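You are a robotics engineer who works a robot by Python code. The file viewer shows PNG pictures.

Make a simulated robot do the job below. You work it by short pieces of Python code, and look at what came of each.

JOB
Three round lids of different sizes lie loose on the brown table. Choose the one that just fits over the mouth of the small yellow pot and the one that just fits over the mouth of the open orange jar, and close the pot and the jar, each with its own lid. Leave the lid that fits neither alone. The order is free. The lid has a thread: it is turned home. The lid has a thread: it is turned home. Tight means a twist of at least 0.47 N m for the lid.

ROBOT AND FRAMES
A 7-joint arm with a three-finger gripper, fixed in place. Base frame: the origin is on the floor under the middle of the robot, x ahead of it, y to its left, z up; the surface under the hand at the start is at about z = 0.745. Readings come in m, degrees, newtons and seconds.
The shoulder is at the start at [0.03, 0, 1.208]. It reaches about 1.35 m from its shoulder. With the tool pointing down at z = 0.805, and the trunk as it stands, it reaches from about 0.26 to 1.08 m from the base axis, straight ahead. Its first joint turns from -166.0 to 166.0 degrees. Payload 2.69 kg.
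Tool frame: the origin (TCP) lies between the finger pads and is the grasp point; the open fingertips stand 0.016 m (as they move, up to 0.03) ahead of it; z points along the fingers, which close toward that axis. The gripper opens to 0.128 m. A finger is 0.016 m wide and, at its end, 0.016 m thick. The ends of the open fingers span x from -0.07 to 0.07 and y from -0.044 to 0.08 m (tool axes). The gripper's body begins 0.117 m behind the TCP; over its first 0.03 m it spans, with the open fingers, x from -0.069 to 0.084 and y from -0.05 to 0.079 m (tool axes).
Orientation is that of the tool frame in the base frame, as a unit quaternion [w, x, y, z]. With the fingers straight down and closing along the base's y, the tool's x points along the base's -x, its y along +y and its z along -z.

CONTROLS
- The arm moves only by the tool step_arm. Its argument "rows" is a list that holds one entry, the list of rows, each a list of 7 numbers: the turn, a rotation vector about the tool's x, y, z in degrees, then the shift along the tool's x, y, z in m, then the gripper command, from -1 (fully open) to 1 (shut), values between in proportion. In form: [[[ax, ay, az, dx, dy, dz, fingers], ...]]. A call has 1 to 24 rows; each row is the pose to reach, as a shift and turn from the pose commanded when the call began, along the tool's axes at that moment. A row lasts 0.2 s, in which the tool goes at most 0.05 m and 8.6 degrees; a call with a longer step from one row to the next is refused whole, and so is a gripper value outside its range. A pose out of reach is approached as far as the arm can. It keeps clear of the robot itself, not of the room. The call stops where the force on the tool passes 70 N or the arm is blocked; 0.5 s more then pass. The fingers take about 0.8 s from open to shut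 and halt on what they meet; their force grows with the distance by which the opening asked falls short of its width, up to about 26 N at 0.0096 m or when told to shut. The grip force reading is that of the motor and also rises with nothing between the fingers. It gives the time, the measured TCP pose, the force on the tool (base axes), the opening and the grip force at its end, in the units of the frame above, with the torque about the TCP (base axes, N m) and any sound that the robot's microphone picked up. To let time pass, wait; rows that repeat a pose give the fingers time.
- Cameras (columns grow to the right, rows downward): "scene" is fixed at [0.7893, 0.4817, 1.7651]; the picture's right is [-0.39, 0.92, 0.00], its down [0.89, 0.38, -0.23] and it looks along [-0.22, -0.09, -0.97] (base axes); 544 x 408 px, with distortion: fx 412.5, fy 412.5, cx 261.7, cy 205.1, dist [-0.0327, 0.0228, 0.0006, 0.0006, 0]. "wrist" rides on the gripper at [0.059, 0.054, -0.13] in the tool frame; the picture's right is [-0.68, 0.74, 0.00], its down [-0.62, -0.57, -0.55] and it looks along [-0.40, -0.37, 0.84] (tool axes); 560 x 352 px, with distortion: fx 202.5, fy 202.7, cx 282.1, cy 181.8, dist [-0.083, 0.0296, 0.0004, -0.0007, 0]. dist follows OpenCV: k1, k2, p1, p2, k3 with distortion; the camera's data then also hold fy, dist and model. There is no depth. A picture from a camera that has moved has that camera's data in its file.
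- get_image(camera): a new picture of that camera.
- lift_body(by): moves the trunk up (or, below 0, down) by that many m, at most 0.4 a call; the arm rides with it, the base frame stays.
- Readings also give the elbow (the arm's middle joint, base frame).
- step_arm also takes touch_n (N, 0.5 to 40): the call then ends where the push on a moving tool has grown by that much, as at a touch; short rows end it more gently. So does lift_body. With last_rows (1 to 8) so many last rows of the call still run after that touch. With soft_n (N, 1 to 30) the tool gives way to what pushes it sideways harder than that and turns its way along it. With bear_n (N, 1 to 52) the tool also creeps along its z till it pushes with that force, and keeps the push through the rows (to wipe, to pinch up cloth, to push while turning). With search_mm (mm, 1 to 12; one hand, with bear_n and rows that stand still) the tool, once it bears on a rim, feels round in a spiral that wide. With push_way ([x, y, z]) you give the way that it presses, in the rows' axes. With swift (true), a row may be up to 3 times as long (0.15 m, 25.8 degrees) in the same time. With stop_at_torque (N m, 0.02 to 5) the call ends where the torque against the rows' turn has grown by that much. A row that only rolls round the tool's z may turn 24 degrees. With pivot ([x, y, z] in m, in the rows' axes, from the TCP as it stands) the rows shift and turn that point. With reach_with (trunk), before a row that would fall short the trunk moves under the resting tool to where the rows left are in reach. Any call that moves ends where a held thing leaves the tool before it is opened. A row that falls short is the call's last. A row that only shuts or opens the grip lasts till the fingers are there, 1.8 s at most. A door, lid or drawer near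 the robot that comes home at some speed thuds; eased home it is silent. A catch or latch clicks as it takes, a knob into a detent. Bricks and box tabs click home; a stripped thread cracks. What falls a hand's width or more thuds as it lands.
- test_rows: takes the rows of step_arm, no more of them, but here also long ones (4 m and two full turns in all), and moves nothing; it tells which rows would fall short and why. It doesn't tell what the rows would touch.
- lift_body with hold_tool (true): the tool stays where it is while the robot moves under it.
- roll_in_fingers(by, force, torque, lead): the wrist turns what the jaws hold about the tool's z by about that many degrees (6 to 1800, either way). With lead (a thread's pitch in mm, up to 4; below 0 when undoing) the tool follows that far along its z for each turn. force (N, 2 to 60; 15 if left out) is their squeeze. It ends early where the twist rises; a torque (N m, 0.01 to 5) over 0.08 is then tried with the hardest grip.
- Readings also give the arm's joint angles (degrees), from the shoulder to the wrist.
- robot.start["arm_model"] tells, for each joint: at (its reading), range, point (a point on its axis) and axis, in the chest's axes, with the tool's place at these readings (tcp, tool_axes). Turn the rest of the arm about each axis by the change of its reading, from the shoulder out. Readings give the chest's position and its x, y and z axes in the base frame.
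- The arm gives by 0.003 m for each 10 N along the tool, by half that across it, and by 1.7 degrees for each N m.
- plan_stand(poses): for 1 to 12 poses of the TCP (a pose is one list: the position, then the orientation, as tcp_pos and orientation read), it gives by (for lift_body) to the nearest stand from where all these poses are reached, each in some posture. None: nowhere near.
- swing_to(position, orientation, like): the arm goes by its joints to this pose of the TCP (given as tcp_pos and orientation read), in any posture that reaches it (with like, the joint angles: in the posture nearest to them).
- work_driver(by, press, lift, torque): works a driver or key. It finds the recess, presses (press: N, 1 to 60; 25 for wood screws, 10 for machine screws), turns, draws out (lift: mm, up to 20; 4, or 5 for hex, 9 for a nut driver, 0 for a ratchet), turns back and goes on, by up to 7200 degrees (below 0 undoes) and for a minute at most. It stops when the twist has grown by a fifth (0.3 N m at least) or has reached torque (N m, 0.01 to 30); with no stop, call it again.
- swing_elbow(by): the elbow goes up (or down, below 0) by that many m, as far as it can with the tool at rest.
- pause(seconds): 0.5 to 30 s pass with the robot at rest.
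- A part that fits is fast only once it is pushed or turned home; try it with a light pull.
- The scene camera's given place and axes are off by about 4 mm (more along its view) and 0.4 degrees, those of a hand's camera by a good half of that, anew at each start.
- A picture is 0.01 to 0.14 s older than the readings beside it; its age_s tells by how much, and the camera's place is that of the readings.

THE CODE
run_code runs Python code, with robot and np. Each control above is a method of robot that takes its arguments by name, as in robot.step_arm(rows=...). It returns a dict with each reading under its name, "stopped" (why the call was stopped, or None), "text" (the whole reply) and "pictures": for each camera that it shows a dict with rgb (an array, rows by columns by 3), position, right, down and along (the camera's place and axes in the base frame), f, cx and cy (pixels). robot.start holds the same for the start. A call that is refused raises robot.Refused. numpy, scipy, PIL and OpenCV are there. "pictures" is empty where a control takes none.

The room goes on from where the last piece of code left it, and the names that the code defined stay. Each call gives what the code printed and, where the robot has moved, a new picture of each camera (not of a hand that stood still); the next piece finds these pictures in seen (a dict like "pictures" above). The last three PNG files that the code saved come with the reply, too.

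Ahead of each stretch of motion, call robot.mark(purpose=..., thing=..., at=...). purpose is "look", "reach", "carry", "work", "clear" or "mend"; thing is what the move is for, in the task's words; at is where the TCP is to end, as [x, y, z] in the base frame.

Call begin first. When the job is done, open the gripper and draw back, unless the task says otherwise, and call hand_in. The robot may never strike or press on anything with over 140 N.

Request:
begin()

```text
The code runs in /workdir/runs/start0.
time_s: 0.0
tcp_pos: [0.4161, 0.4656, 1.0697]
orientation: [0.0, 0.0, 1.0, 0.0]
force: [0.5, 0.0, -0.3]
torque: [-0.02, -0.01, 0.01]
gripper_width: 0.1281
grasp_force: 0.0
joint angles: [-50.3, 5.4, 28.9, 101.5, 0.0, 44.1, 50.4]
elbow: [0.1708, 0.1682, 1.6832]
trunk travel left (down, up): [-0.155, 0.195]
chest position: [0.0007, -0.0004, 1.208]
chest axes: [[1.0, -0.0004, -0.0001], [0.0004, 1.0, -0.0001], [0.0001, 0.0001, 1.0]]
at 0 s; pictures: scene, wrist
```

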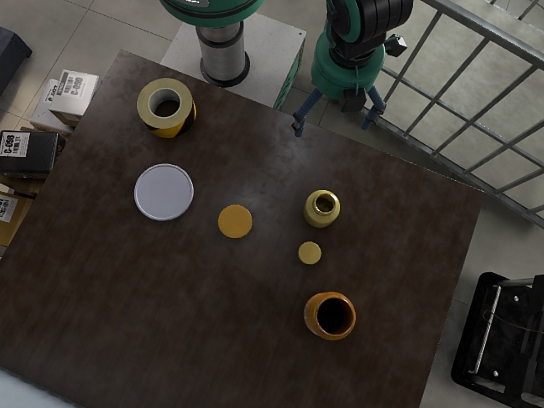

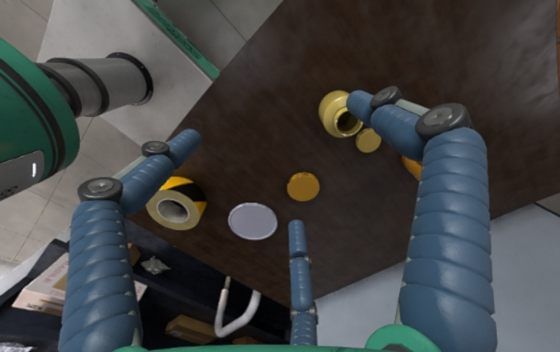

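```python
import numpy as np, cv2
from PIL import Image
s=robot.start
print(s.keys())
for k,v in s.items():
    if k not in('pictures',): print(k,v)
for c,p in s['pictures'].items():
    print(c,{k:v for k,v in p.items() if k!='rgb'})
def crop(p,x0,y0,x1,y1,sc,name):
    im=p['rgb'] if isinstance(p,dict) else p
    c=cv2.resize(im[y0:y1,x0:x1],None,fx=sc,fy=sc,interpolation=cv2.INTER_CUBIC)
    Image.fromarray(c).save(name)
crop(s['pictures']['scene'],200,170,380,350,6,'a.png')
crop(s['pictures']['wrist'],220,70,440,250,5,'b.png')
```

```text
dict_keys(['stopped', 'text', 'time_s', 'tcp_pos', 'orientation', 'force', 'torque', 'gripper_width', 'grasp_force', 'joint angles', 'elbow', 'trunk travel left (down, up)', 'chest position', 'chest axes', 'pictures', 'arm_model'])
stopped None
text time_s: 0.0
tcp_pos: [0.4161, 0.4656, 1.0697]
orientation: [0.0, 0.0, 1.0, 0.0]
force: [0.5, 0.0, -0.3]
torque: [-0.02, -0.01, 0.01]
gripper_width: 0.1281
grasp_force: 0.0
joint angles: [-50.3, 5.4, 28.9, 101.5, 0.0, 44.1, 50.4]
elbow: [0.1708, 0.1682, 1.6832]
trunk travel left (down, up): [-0.155, 0.195]
chest position: [0.0007, -0.0004, 1.208]
chest axes: [[1.0, -0.0004, -0.0001], [0.0004, 1.0, -0.0001], [0.0001, 0.0001, 1.0]]
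time_s 0.0
tcp_pos [0.4161, 0.4656, 1.0697]
orientation [0.0, 0.0, 1.0, 0.0]
force [0.5, 0.0, -0.3]
torque [-0.02, -0.01, 0.01]
gripper_width 0.1281
grasp_force 0.0
joint angles [-50.3, 5.4, 28.9, 101.5, 0.0, 44.1, 50.4]
elbow [0.1708, 0.1682, 1.6832]
trunk travel left (down, up) [-0.155, 0.195]
chest position [0.0007, -0.0004, 1.208]
chest axes [[1.0, -0.0004, -0.0001], [0.0004, 1.0, -0.0001], [0.0001, 0.0001, 1.0]]
arm_model {'at': [-50.34, 5.44, 28.88, 101.54, 0.0, 44.14, 50.36], 'range': [[-164.0, 164.0], [-84.0, 118.0], [-26.0, 95.0], [2.0, 147.0], [-164.0, 164.0], [-115.0, 115.0], [-172.0, 172.0]], 'point': [[0.0299, -0.0001, -0.1777], [0.0299, -0.0001, 0.0003], [0.0466, 0.02, 0.2746], [0.1695, 0.1682, 0.4769], [0.2625, 0.2803, 0.3914], [0.4163, 0.4658, 0.1431], [0.4163, 0.4658, 0.0731]], 'axis': [[0.0001, 0.0001, -1.0], [-0.7698, 0.6383, 0.0], [-0.7698, 0.6383, 0.0], [-0.7698, 0.6383, 0.0], [0.4445, 0.5361, -0.7176], [-0.7698, 0.6383, 0.0], [0.0, 0.0, -1.0]], 'slides': [False, False, False, False, False, False, False], 'tcp': [0.4163, 0.4658, -0.1369], 'tool_axes': [[-1.0, 0.0004, 0.0], [0.0004, 1.0, 0.0], [0.0, 0.0, -1.0]]}
scene {'position': array([0.7893, 0.4817, 1.7651]), 'right': array([-0.3934,  0.9194,  0.    ]), 'down': array([ 0.8937,  0.3823, -0.2349]), 'along': array([-0.216 , -0.0924, -0.972 ]), 'f': 412.5, 'cx': 261.7, 'cy': 205.1, 'fy': 412.5, 'dist': array([-0.0327,  0.0228,  0.0006,  0.0006,  0.    ]), 'model': 'radial', 'age_s': 0.063}
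wrist {'position': array([0.3575, 0.5196, 1.2015]), 'right': array([6.77e-01, 7.36e-01, 2.00e-04]), 'down': array([ 0.6153, -0.5662,  0.5483]), 'along': array([ 0.4037, -0.3711, -0.8363]), 'f': 202.5, 'cx': 282.1, 'cy': 181.8, 'fy': 202.7, 'dist': array([-0.083 ,  0.0296,  0.0004, -0.0007,  0.    ]), 'model': 'radial', 'age_s': 0.069}
at 0 s; pictures: a.png, b.png
```

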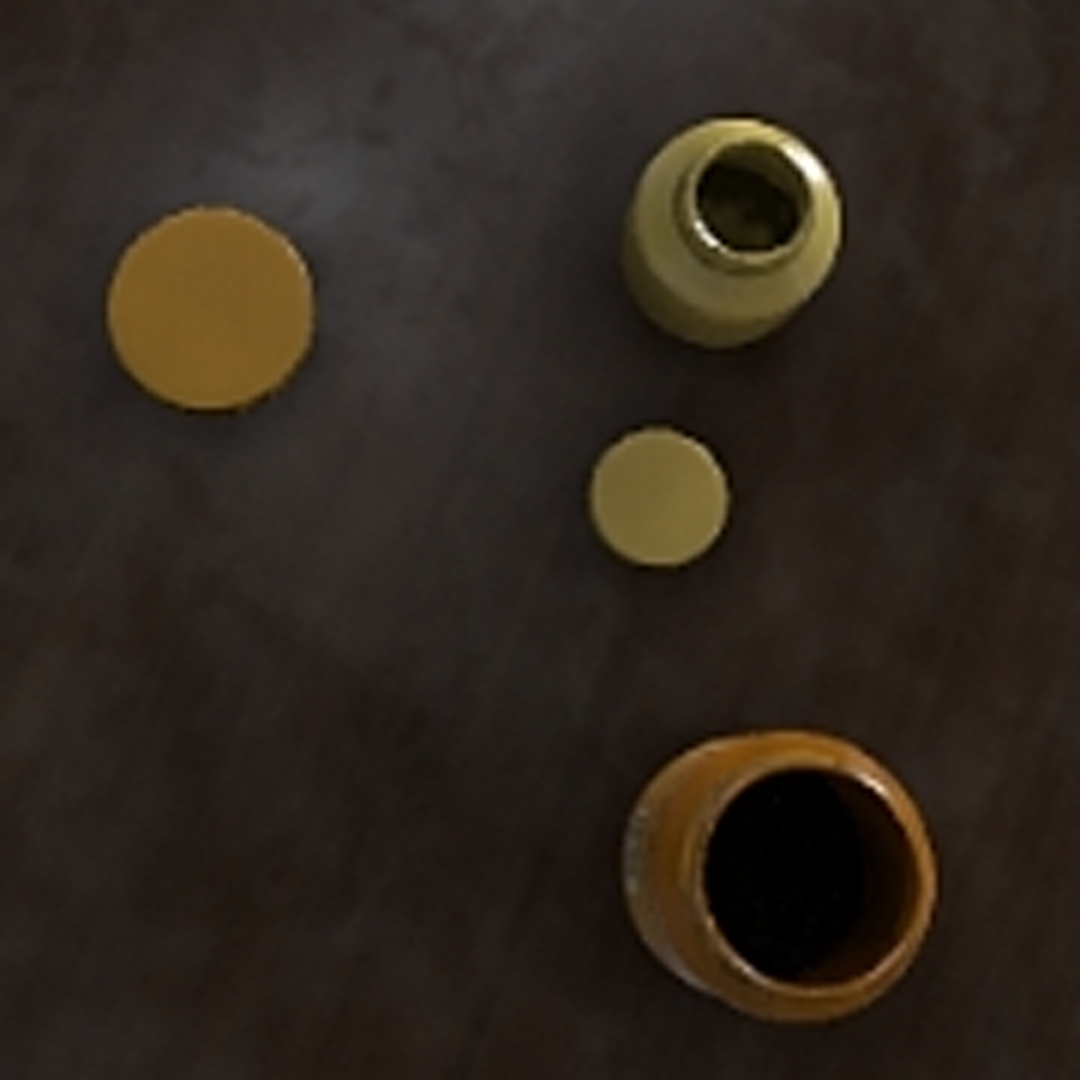

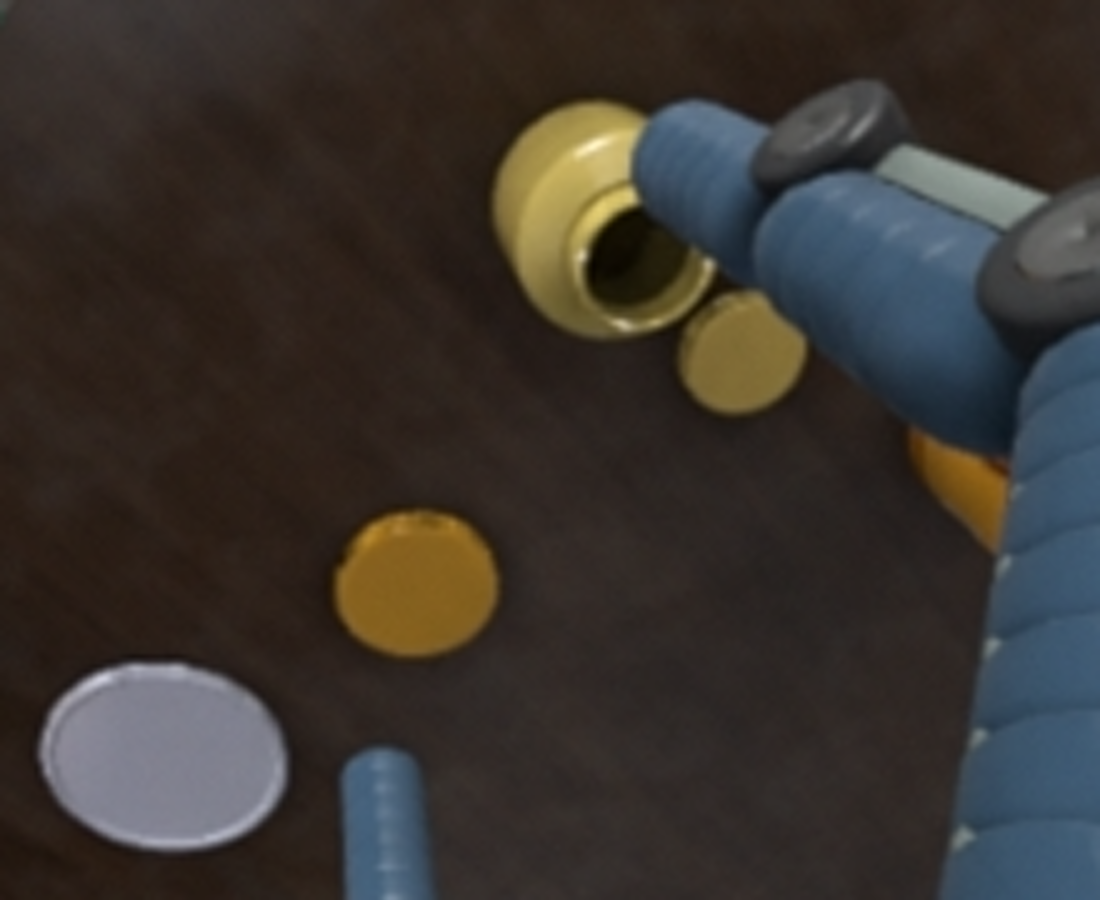

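```python
from scipy.spatial.transform import Rotation as Rot
from scipy.optimize import least_squares
from scipy import ndimage as ndi
def KD(p):
    return np.array([[p['f'],0,p['cx']],[0,p['fy'],p['cy']],[0,0,1.]]),np.array(p['dist'],float)
def Rc(p):
    R=np.array([p['right'],p['down'],p['along']],float)
    u,_,vt=np.linalg.svd(R); return u@vt
def ray(p,uv):
    K,D=KD(p)
    n=cv2.undistortPoints(np.array(uv,float).reshape(-1,1,2),K,D).reshape(-1,2)
    d=np.c_[n,np.ones(len(n))]@Rc(p)
    return d/np.linalg.norm(d,axis=1,keepdims=True)
def onz(p,uv,z):
    d=ray(p,uv); o=np.array(p['position'])
    return o+d*((z-o[2])/d[:,2:3])
def proj(p,X):
    K,D=KD(p)
    Xc=(np.array(X,float).reshape(-1,3)-p['position'])@Rc(p).T
    return cv2.projectPoints(Xc,np.zeros(3),np.zeros(3),K,D)[0].reshape(-1,2)
def avg(cam,n=8):
    ps=[]
    for i in range(n):
        r=robot.get_image(camera=cam)
        ps.append(r['pictures'][cam])
    p=dict(ps[-1]); p['f32']=np.mean([q['rgb'].astype(float) for q in ps],0); p['rgb']=p['f32'].round().astype(np.uint8)
    print(cam,'noise',np.std([q['rgb'].astype(float) for q in ps],0).mean())
    return p
S0=avg('scene'); W0=avg('wrist')
def tri(obs):
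    A=np.zeros((3,3));b=np.zeros(3)
    for p,uv in obs:
        d=ray(p,uv)[0];M=np.eye(3)-np.outer(d,d);A+=M;b+=M@p['position']
    X=np.linalg.solve(A,b)
    return X,[ (proj(p,X)[0]-uv).round(2) for p,uv in obs]
def sc(x,y): return [200+(x+.5)/6-.5,170+(y+.5)/6-.5]
def wr(x,y): return [220+(x+.5)/5-.5,70+(y+.5)/5-.5]
print('ylid',tri([(S0,sc(659,496)),(W0,wr(744,359))]))
print('olid',tri([(S0,sc(211,307)),(W0,wr(416,592))]))
print('pot',tri([(S0,sc(752,198)),(W0,wr(647,263))]))
print('grey',tri([(S0,[164,192]),(W0,wr(163,759))]))
def gam(im,g=0.6): return (255*(im/255.)**g).clip(0,255).astype(np.uint8)
crop(gam(S0['f32']),280,175,370,275,11,'a.png')
crop(gam(S0['f32']),290,275,370,355,12,'b.png')
crop(gam(W0['f32']),300,75,430,195,8,'c.png')
```

```text
scene noise 0.689622586108392
wrist noise 2.0948308658613874
ylid (array([0.62792431, 0.54486894, 0.75389505]), [array([1.81, 0.72]), array([-1.74,  1.21])])
olid (array([0.6285635 , 0.34254578, 0.74860022]), [array([1.18, 1.05]), array([-1.3 ,  0.65])])
pot (array([0.52002736, 0.53100485, 0.83771912]), [array([2.08, 0.83]), array([-2.38,  1.79])])
grey (array([0.62888148, 0.13833867, 0.7341647 ]), [array([0.4 , 0.61]), array([-0.56,  0.21])])
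at 0 s; pictures: a.png, b.png, c.png
```

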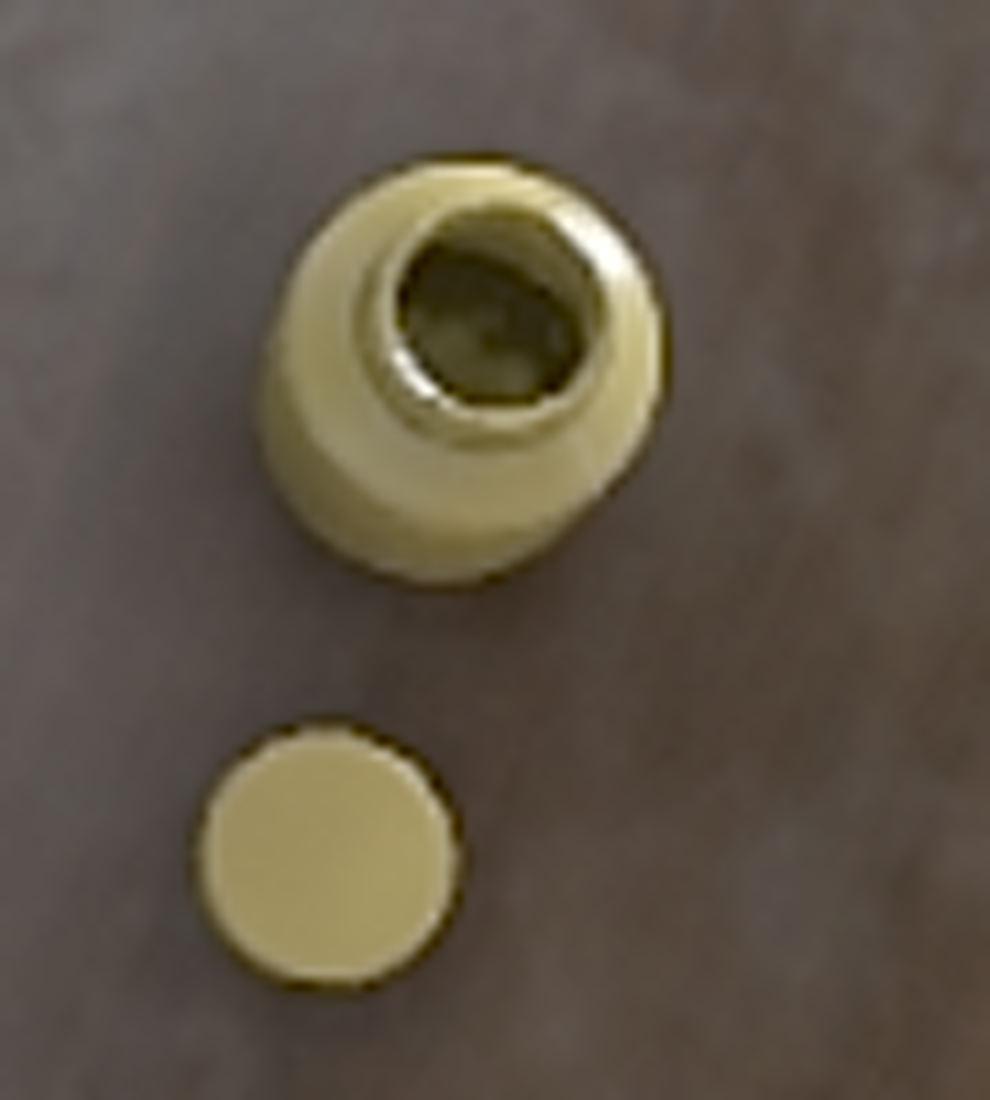

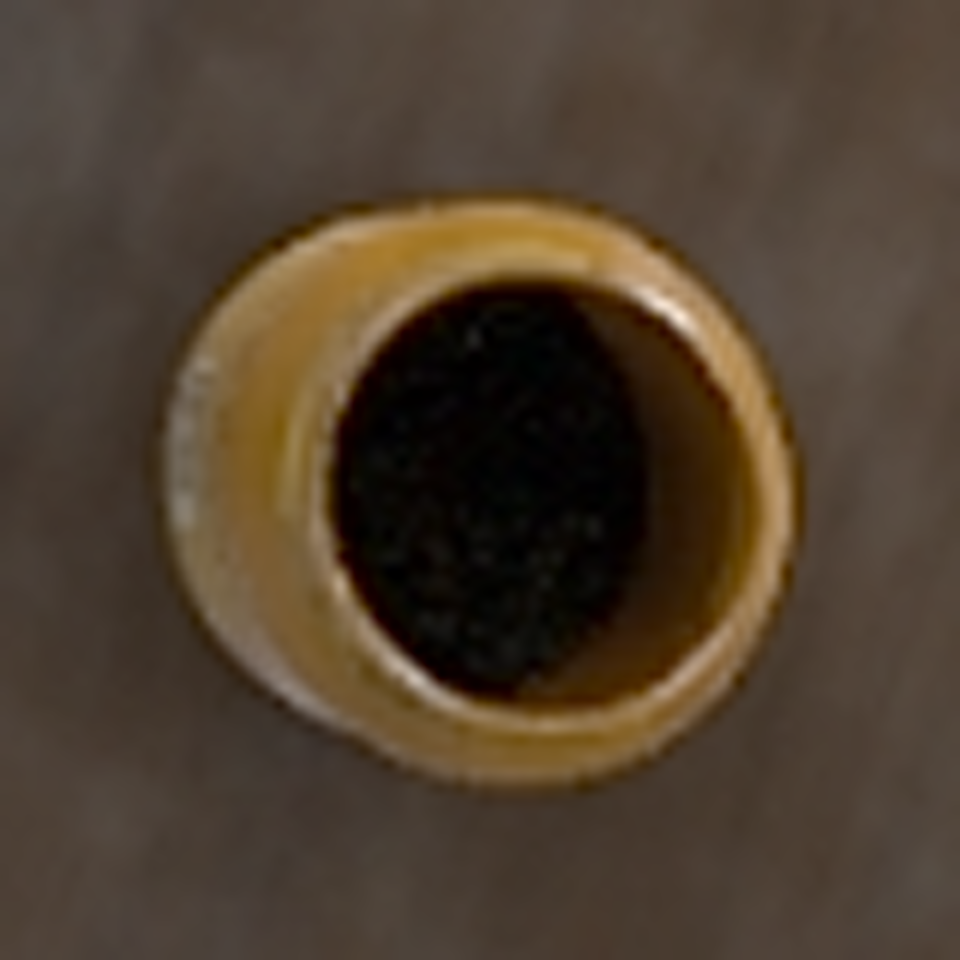

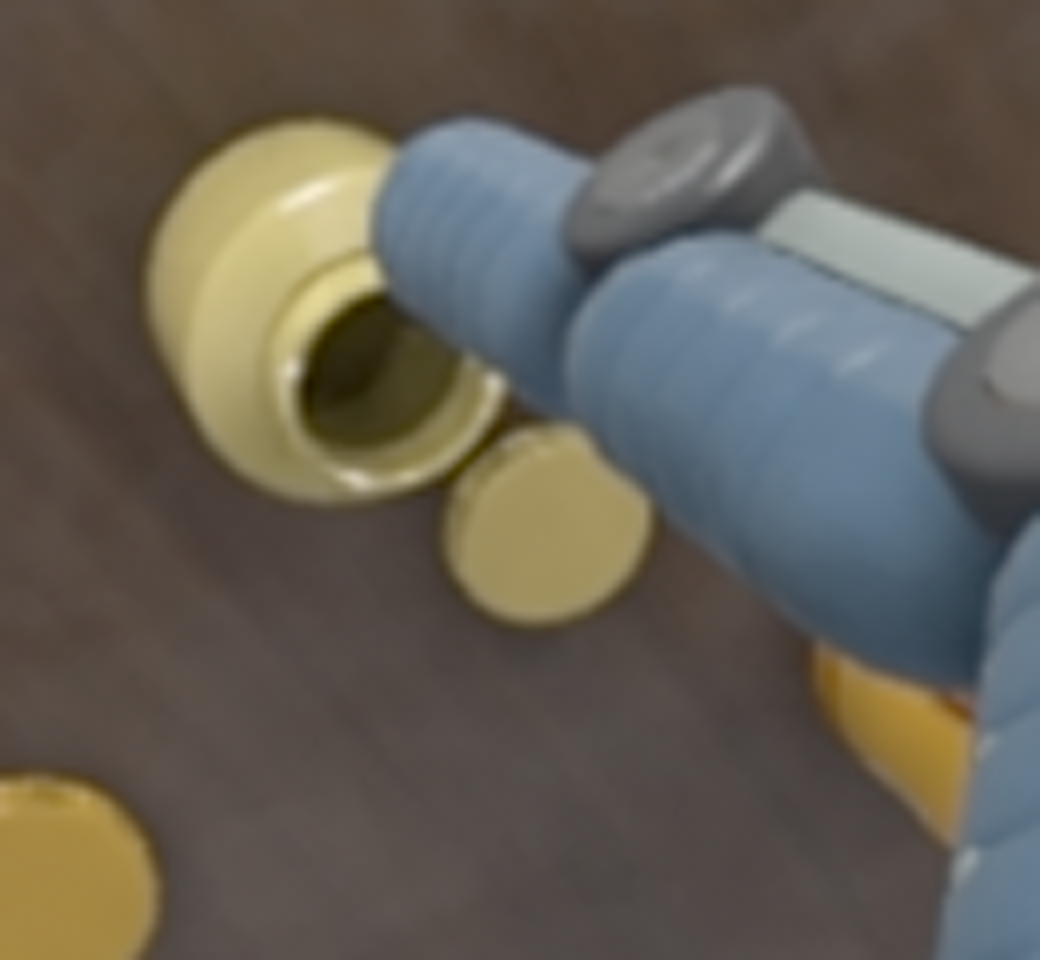

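```python
def circ(c,r,n=90,a0=0,a1=360):
    a=np.radians(np.linspace(a0,a1,n,endpoint=(a1-a0)<360))
    return np.c_[c[0]+r*np.cos(a),c[1]+r*np.sin(a),np.full(n,c[2])]
def lum(p):
    im=p['f32'] if 'f32' in p else p['rgb'].astype(float)
    return im@[.299,.587,.114]
def edges(p,c,r,sign,w=2.5,n=72,a0=0,a1=360,ming=4):
    # sign -1: darker outward
    L=lum(p); uv=proj(p,circ(c,r,n,a0,a1)); 
    t=proj(p,circ(c,r,n,a0+.5,a1+.5))-uv; t/=np.linalg.norm(t,axis=1,keepdims=True)
    nn=np.c_[t[:,1],-t[:,0]]; o=proj(p,circ(c,r*1.02,n,a0,a1))-uv
    nn*=np.sign((nn*o).sum(1))[:,None]
    s=np.arange(-w-.5,w+.51,.1); out=[]
    for q,d in zip(uv,nn):
        P=q+s[:,None]*d
        if P.min()<1 or P[:,0].max()>L.shape[1]-2 or P[:,1].max()>L.shape[0]-2: continue
        v=ndi.map_coordinates(L[int(P[:,1].min())-0:,:],[P[:,1]-int(P[:,1].min()),P[:,0]],order=1) if False else ndi.map_coordinates(p.setdefault('spl',ndi.spline_filter(L)) if 'spl' not in p else p['spl'],[P[:,1],P[:,0]],order=3,prefilter=False)
        g=sign*(v[10:]-v[:-10]); i=g.argmax()
        if 0<i<len(g)-1 and g[i]>ming: out.append(P[i+5])
    return np.array(out).reshape(-1,2)
def fitc(p,uv,z):
    X=onz(p,uv,z)[:,:2]
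    f=lambda q: np.linalg.norm(X-q[:2],axis=1)-q[2]
    r=least_squares(f,[*X.mean(0),.03],loss='soft_l1',f_scale=.0003)
    return r.x.round(4),np.std(r.fun).round(5),len(uv)
def show(p,box,scl,name,curves=[],pts=[],g=.6):
    x0,y0,x1,y1=box
    im=cv2.resize(gam(p['f32'] if 'f32' in p else p['rgb'],g)[y0:y1,x0:x1],None,fx=scl,fy=scl,interpolation=cv2.INTER_CUBIC).copy()
    T=lambda uv:((np.array(uv)-[x0,y0]+.5)*scl-.5)
    for C in curves:
        for q in T(proj(p,C)): cv2.circle(im,tuple(int(round(a)) for a in q),1,(0,255,255),-1)
    for P in pts:
        for q in T(P): cv2.circle(im,tuple(int(round(a)) for a in q),2,(255,0,0),-1)
    Image.fromarray(im).save(name)
E={}
for nm,uv,z,r,sg in [('ylid',sc(659,496),.758,.028,-1),('olid',sc(211,307),.758,.043,-1),('grey',[164,192],.755,.075,-1),('jar',sc(815,878),.89,.038,1)]:
    c=onz(S0,uv,z)[0]; e=edges(S0,c,r,sg); E[nm]=e; print(nm,fitc(S0,e,z))
for z in(.85,.87,.89,.91): print(z,fitc(S0,E['jar'],z))
cj=fitc(S0,E['jar'],.88)[0]
show(S0,(290,275,370,355),12,'a.png',[circ([*cj[:2],.88],cj[2]),circ([*cj[:2],.855],.053),circ([*cj[:2],.745],.053)],[E['jar']])
cp=onz(S0,sc(752,198),.84)[0];print(cp)
show(S0,(280,175,370,275),11,'b.png',[circ(cp,.0245),circ([*cp[:2],.81],.041),circ([*cp[:2],.745],.041)],[E['ylid']])
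```

```text
ylid (array([0.629 , 0.5399, 0.0278]), np.float64(0.00026), 72)
olid (array([0.6288, 0.3398, 0.0425]), np.float64(0.00045), 72)
grey (array([0.6298, 0.1408, 0.0755]), np.float64(0.00062), 72)
jar (array([0.7505, 0.6282, 0.0369]), np.float64(0.00043), 72)
0.85 (array([0.7487, 0.6349, 0.0386]), np.float64(0.00045), 72)
0.87 (array([0.7496, 0.6315, 0.0377]), np.float64(0.00044), 72)
0.89 (array([0.7505, 0.6282, 0.0369]), np.float64(0.00043), 72)
0.91 (array([0.7514, 0.6248, 0.036 ]), np.float64(0.00042), 72)
[0.52074412 0.52575934 0.84      ]
at 0 s; pictures: a.png, b.png
```

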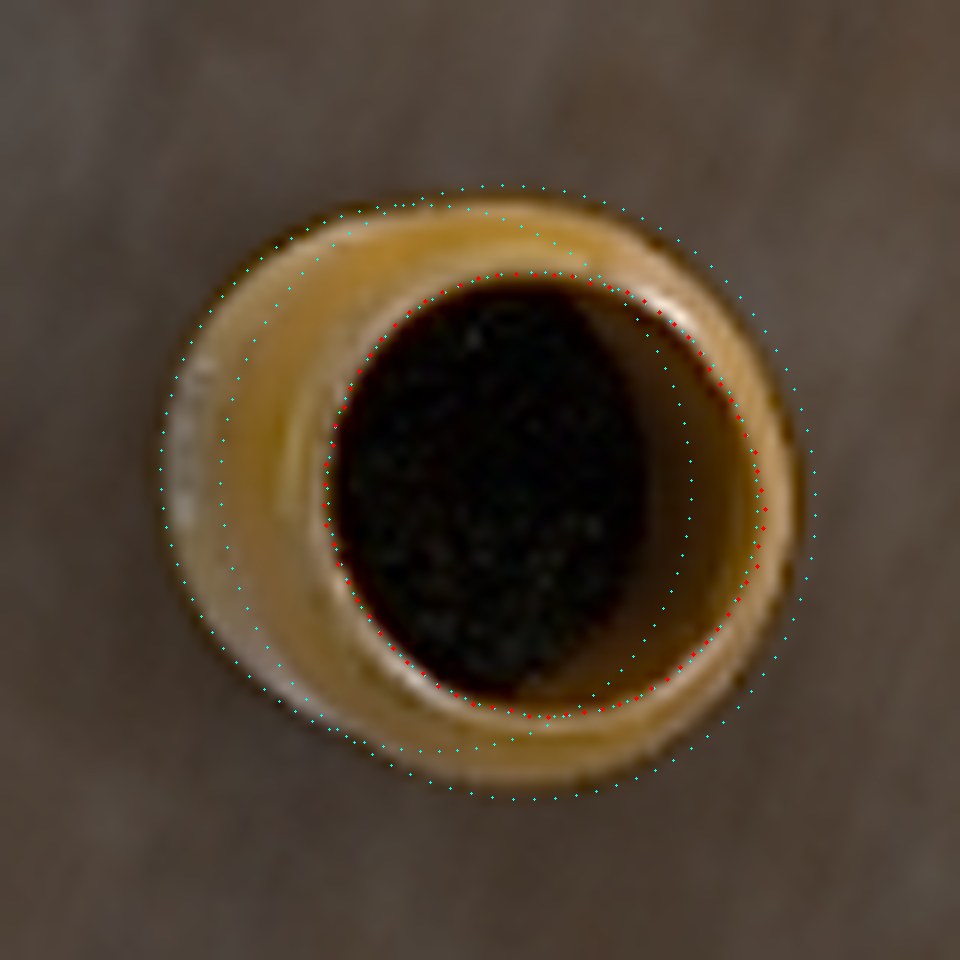

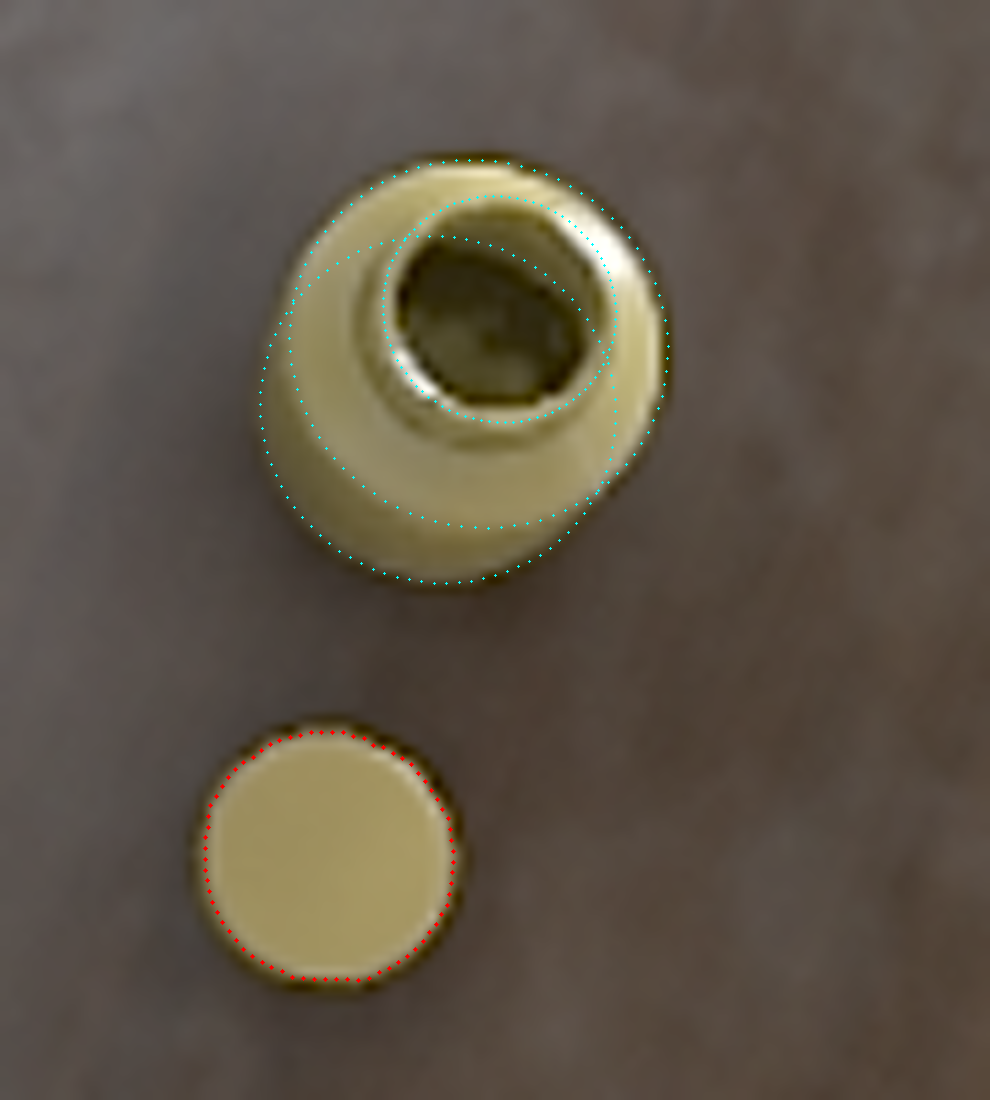

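```python
from scipy.spatial.transform import Slerp
R0=Rot.from_quat([0,1,0,0])
def Ryaw(y): return Rot.from_euler('z',y,degrees=True)*R0
def Rq(q): return Rot.from_quat([q[1],q[2],q[3],q[0]])
def gw(w): return float(np.clip(1-w/.064,-1,1))
cmd={'p':np.array(s['tcp_pos'],float),'yaw':0.,'g':-1.}
last=s
def mkrows(P,Y,G):
    R=Ryaw(cmd['yaw'])
    return [[0,0,float(-(y-cmd['yaw'])),*map(float,R.inv().apply(np.array(p)-cmd['p'])),float(g)] for p,y,g in zip(P,Y,G)]
def yawof(r):
    M=(Rq(r['orientation'])*R0.inv()).as_matrix(); y=np.degrees(np.arctan2(M[1,0],M[0,0]))
    j=r['joint angles']; ref=-j[0]-j[6]
    return y+360*round((ref-y)/360)
def rep(r):
    z=Rq(r['orientation']).apply([0,0,1])
    print('t',r['time_s'],'p',r['tcp_pos'],'yaw %.1f'%yawof(r),'tilt',np.degrees(z[:2]).round(2),'F',r['force'],'T',r['torque'],'w',r['gripper_width'],'gf',r['grasp_force'],'stop',r['stopped'],'j',r['joint angles'])
    known=('time_s','tcp_pos','orientation','force:','torque:','gripper_width','grasp_force','joint angles','elbow','trunk','chest')
    for l in r['text'].split('\n'):
        if not l.startswith(known): print('   >',l)
def run(P,Y,G,**kw):
    global last
    r=robot.step_arm(rows=[mkrows(P,Y,G)],**kw); last=r
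    cmd.update(p=np.array(P[-1],float),yaw=float(Y[-1]),g=float(G[-1]))
    rep(r); return r
def plan(p,yaw=None,g=None,via=[],v=.03,n=None):
    yaw=cmd['yaw'] if yaw is None else yaw; g=cmd['g'] if g is None else g
    C=np.array([cmd['p'],*via,p],float)
    from math import comb
    t=np.linspace(0,1,400);k=len(C)-1
    B=sum(comb(k,i)*(t**i*(1-t)**(k-i))[:,None]*C[i] for i in range(k+1))
    L=np.r_[0,np.cumsum(np.linalg.norm(np.diff(B,axis=0),axis=1))]+t*1e-9
    if n is None: n=int(min(24,max(2,np.ceil(L[-1]/v*1.2),np.ceil(abs(yaw-cmd['yaw'])/8.4*1.2))))
    u=np.arange(1,n+1)/n; u=u-.2*np.sin(2*np.pi*u)/(2*np.pi)
    P=np.c_[[np.interp(u*L[-1],L,B[:,i]) for i in range(3)]].T
    return P,cmd['yaw']+u*(yaw-cmd['yaw']),np.clip(cmd['g']+u*(g-cmd['g']),-1,1)
def go(p,yaw=None,g=None,via=[],v=.03,n=None,**kw): return run(*plan(p,yaw,g,via,v,n),**kw)
def wshot(n=6):
    p=avg('wrist',n); p['tcp']=np.array(last['tcp_pos']); p['R']=Rq(last['orientation']); p['w']=last['gripper_width']; return p
W0['tcp']=np.array(s['tcp_pos']);W0['R']=Rq(s['orientation']);W0['w']=.128
robot.mark(purpose='reach',thing='the yellow lid that fits the small yellow pot',at=[.629,.541,.775])
go([.56,.517,.985],yaw=80,g=gw(.105))
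W1=wshot()
show(W1,(0,0,560,352),2,'a.png')
```

```text
t 2.9 p [0.561, 0.516, 0.9855] yaw 80.0 tilt [-0.16  0.01] F [0.4, 0.3, 1.1] T [0.03, -0.03, -0.02] w 0.1047 gf 0.1 stop None j [-44.2, 23.7, 27.6, 84.3, 0.1, 44.6, -35.9]
   > joints allow a turn about the tool's z of: [200.0, -130.0]
wrist noise 3.0694003956876488
at 3 s; pictures: scene, wrist, a.png
```

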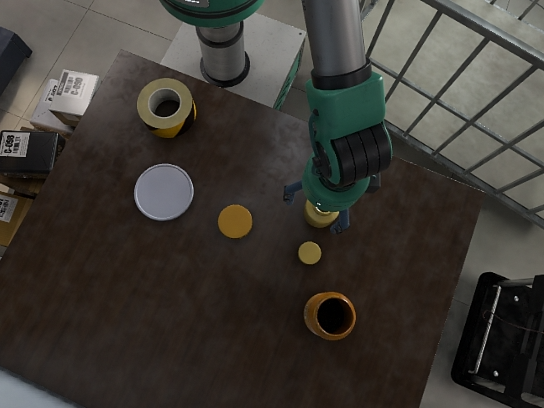

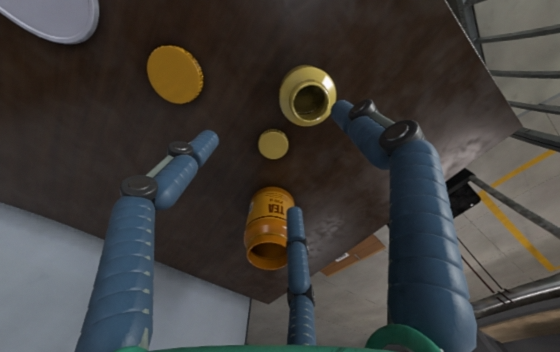

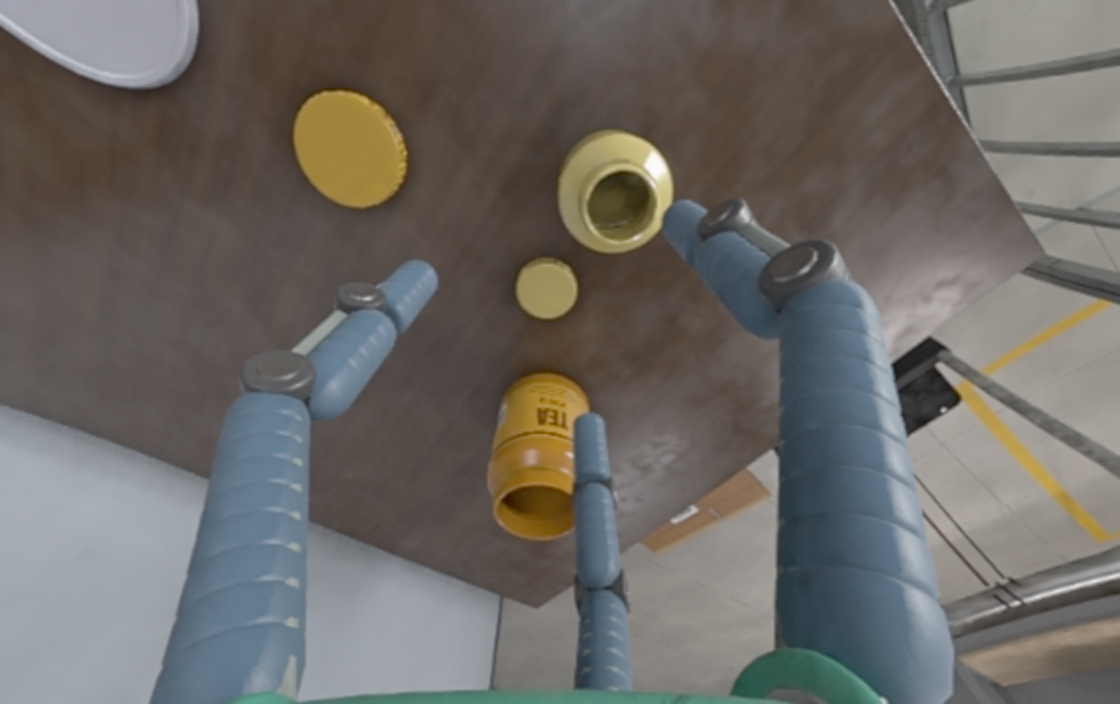

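```python
go([.629,.541,.885],yaw=145,g=gw(.08),via=[[.615,.536,.945]])
W2=wshot()
show(W2,(0,0,560,352),2,'a.png')
show(W1,(245,55,345,170),9,'b.png')
show(W1,(225,175,325,285),9,'c.png')
```

```text
t 5.6 p [0.6284, 0.5405, 0.8883] yaw 144.8 tilt [ 0.11 -0.03] F [-0.4, 0.0, -0.5] T [-0.01, 0.01, -0.01] w 0.079 gf 0.1 stop None j [-42.1, 36.3, 27.2, 74.0, 0.0, 42.4, -102.9]
   > joints allow a turn about the tool's z of: [270.0, -70.0]
wrist noise 1.6174532073330425
at 6 s; pictures: scene, wrist, a.png, b.png, c.png
```

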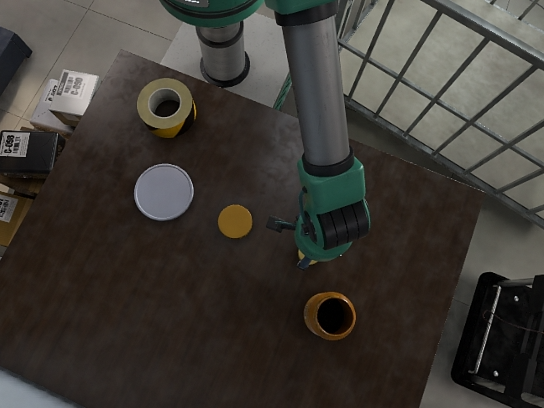

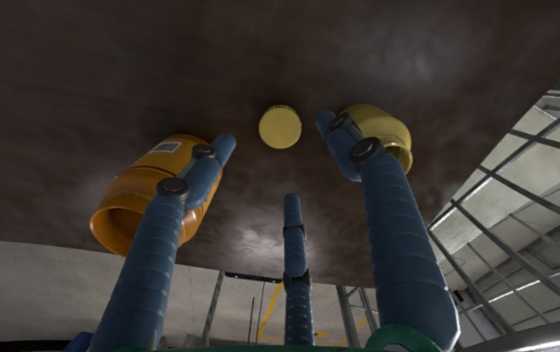

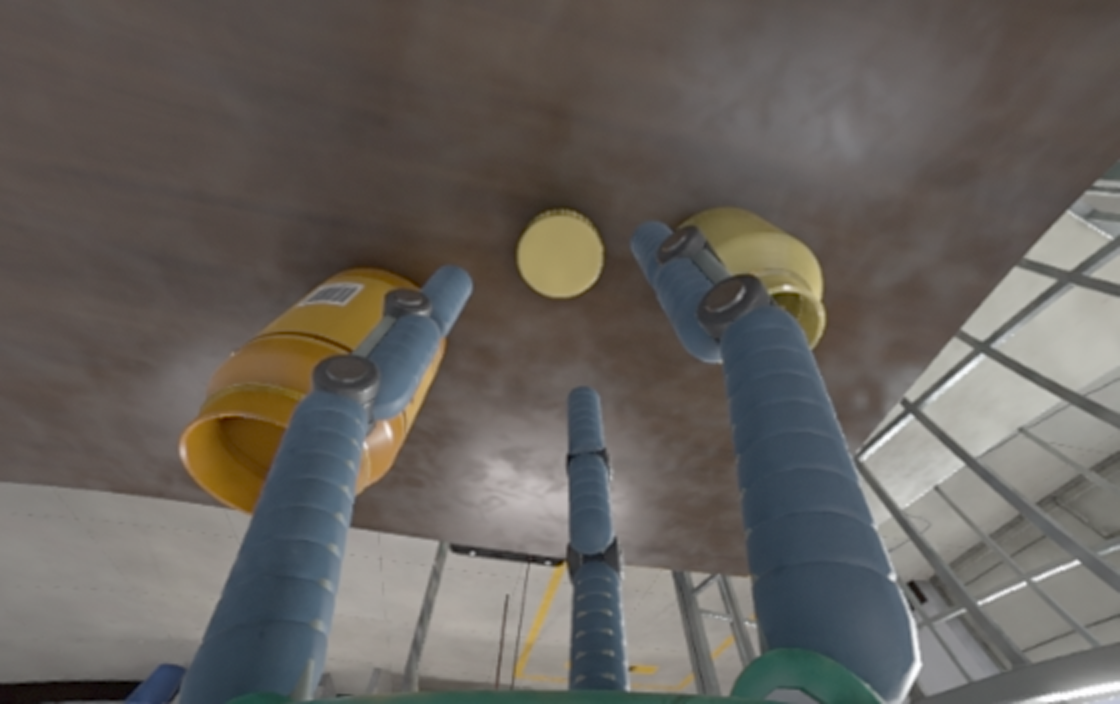

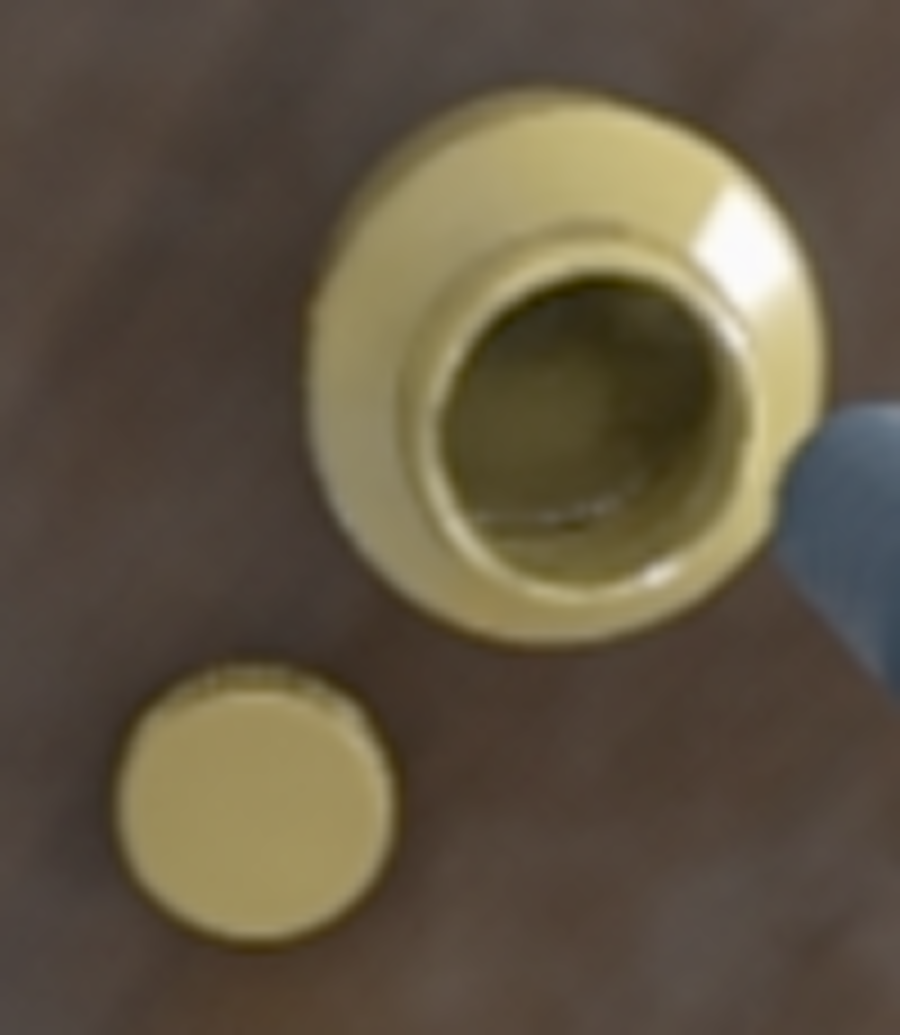

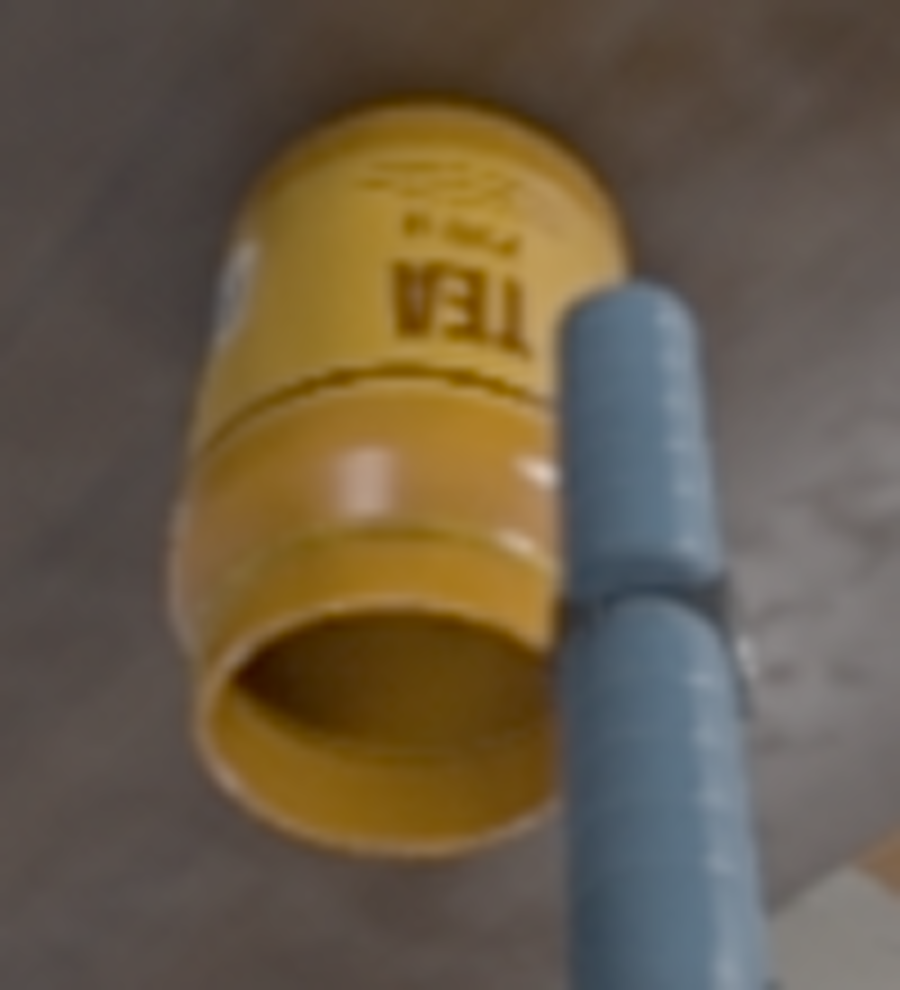

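```python
r=robot.get_image(camera='wrist'); print(r['text'])
for W in(W0,W1,W2):
    print(W['R'].inv().apply(W['position']-W['tcp']).round(4), W['R'].inv().apply(W['along']).round(4))
def w1b(x,y): return [245+(x+.5)/9-.5,55+(y+.5)/9-.5]
print('ylid',tri([(W0,wr(744,359)),(W1,w1b(256,817)),(W2,[279.6,127.7])]))
print('pot',tri([(W0,wr(647,263)),(W1,w1b(595,431)),(S0,sc(752,198))]))
def corr(p,x):
    q=dict(p); R=Rc(p); q['position']=p['position']+x[:3]@R
    R2=Rot.from_rotvec(x[3:6]).as_matrix().T@R
    q['right'],q['down'],q['along']=R2; return q
def faraz(p,c): return np.degrees(np.arctan2(c[1]-p['position'][1],c[0]-p['position'][0]))
for nm,c,rr in[('ylid',[.629,.541,.758],.028),('olid',[.629,.341,.758],.0425)]:
    for W in(W0,W1,W2):
        a=faraz(W,c); e=edges(W,c,rr,-1,w=4,a0=a-85,a1=a+85,n=40)
        if len(e)>8: print(nm,fitc(W,e,.758))
show(W2,(245,90,345,165),10,'a.png',[circ([.629,.541,.758],.028)])
show(W2,(320,90,430,185),10,'b.png',[circ(cp,.025)])
show(W2,(75,120,240,270),7,'c.png',[circ([.7505,.6282,.89],.039)])
```

```text
taken
[ 0.0586  0.054  -0.1318] [-0.4037 -0.3711  0.8363]
[ 0.0569  0.0544 -0.1305] [-0.4031 -0.3724  0.836 ]
[ 0.0609  0.0542 -0.1279] [-0.4072 -0.3693  0.8353]
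ylid (array([0.63125603, 0.54934553, 0.74872799]), [array([-0.2 ,  0.19]), array([-0.03, -0.48]), array([-0.59,  0.82])])
pot (array([0.51984864, 0.53183548, 0.83912921]), [array([-1.84,  1.66]), array([-1.13, -0.81]), array([2.53, 0.75])])
ylid (array([0.6268, 0.5502, 0.0274]), np.float64(0.00041), 36)
ylid (array([0.6287, 0.5476, 0.0284]), np.float64(0.00014), 40)
ylid (array([0.6308, 0.5464, 0.0278]), np.float64(0.00017), 40)
olid (array([0.624 , 0.3506, 0.0434]), np.float64(0.00026), 40)
olid (array([0.6279, 0.3472, 0.0428]), np.float64(0.00017), 29)
at 6 s; pictures: a.png, b.png, c.png
```

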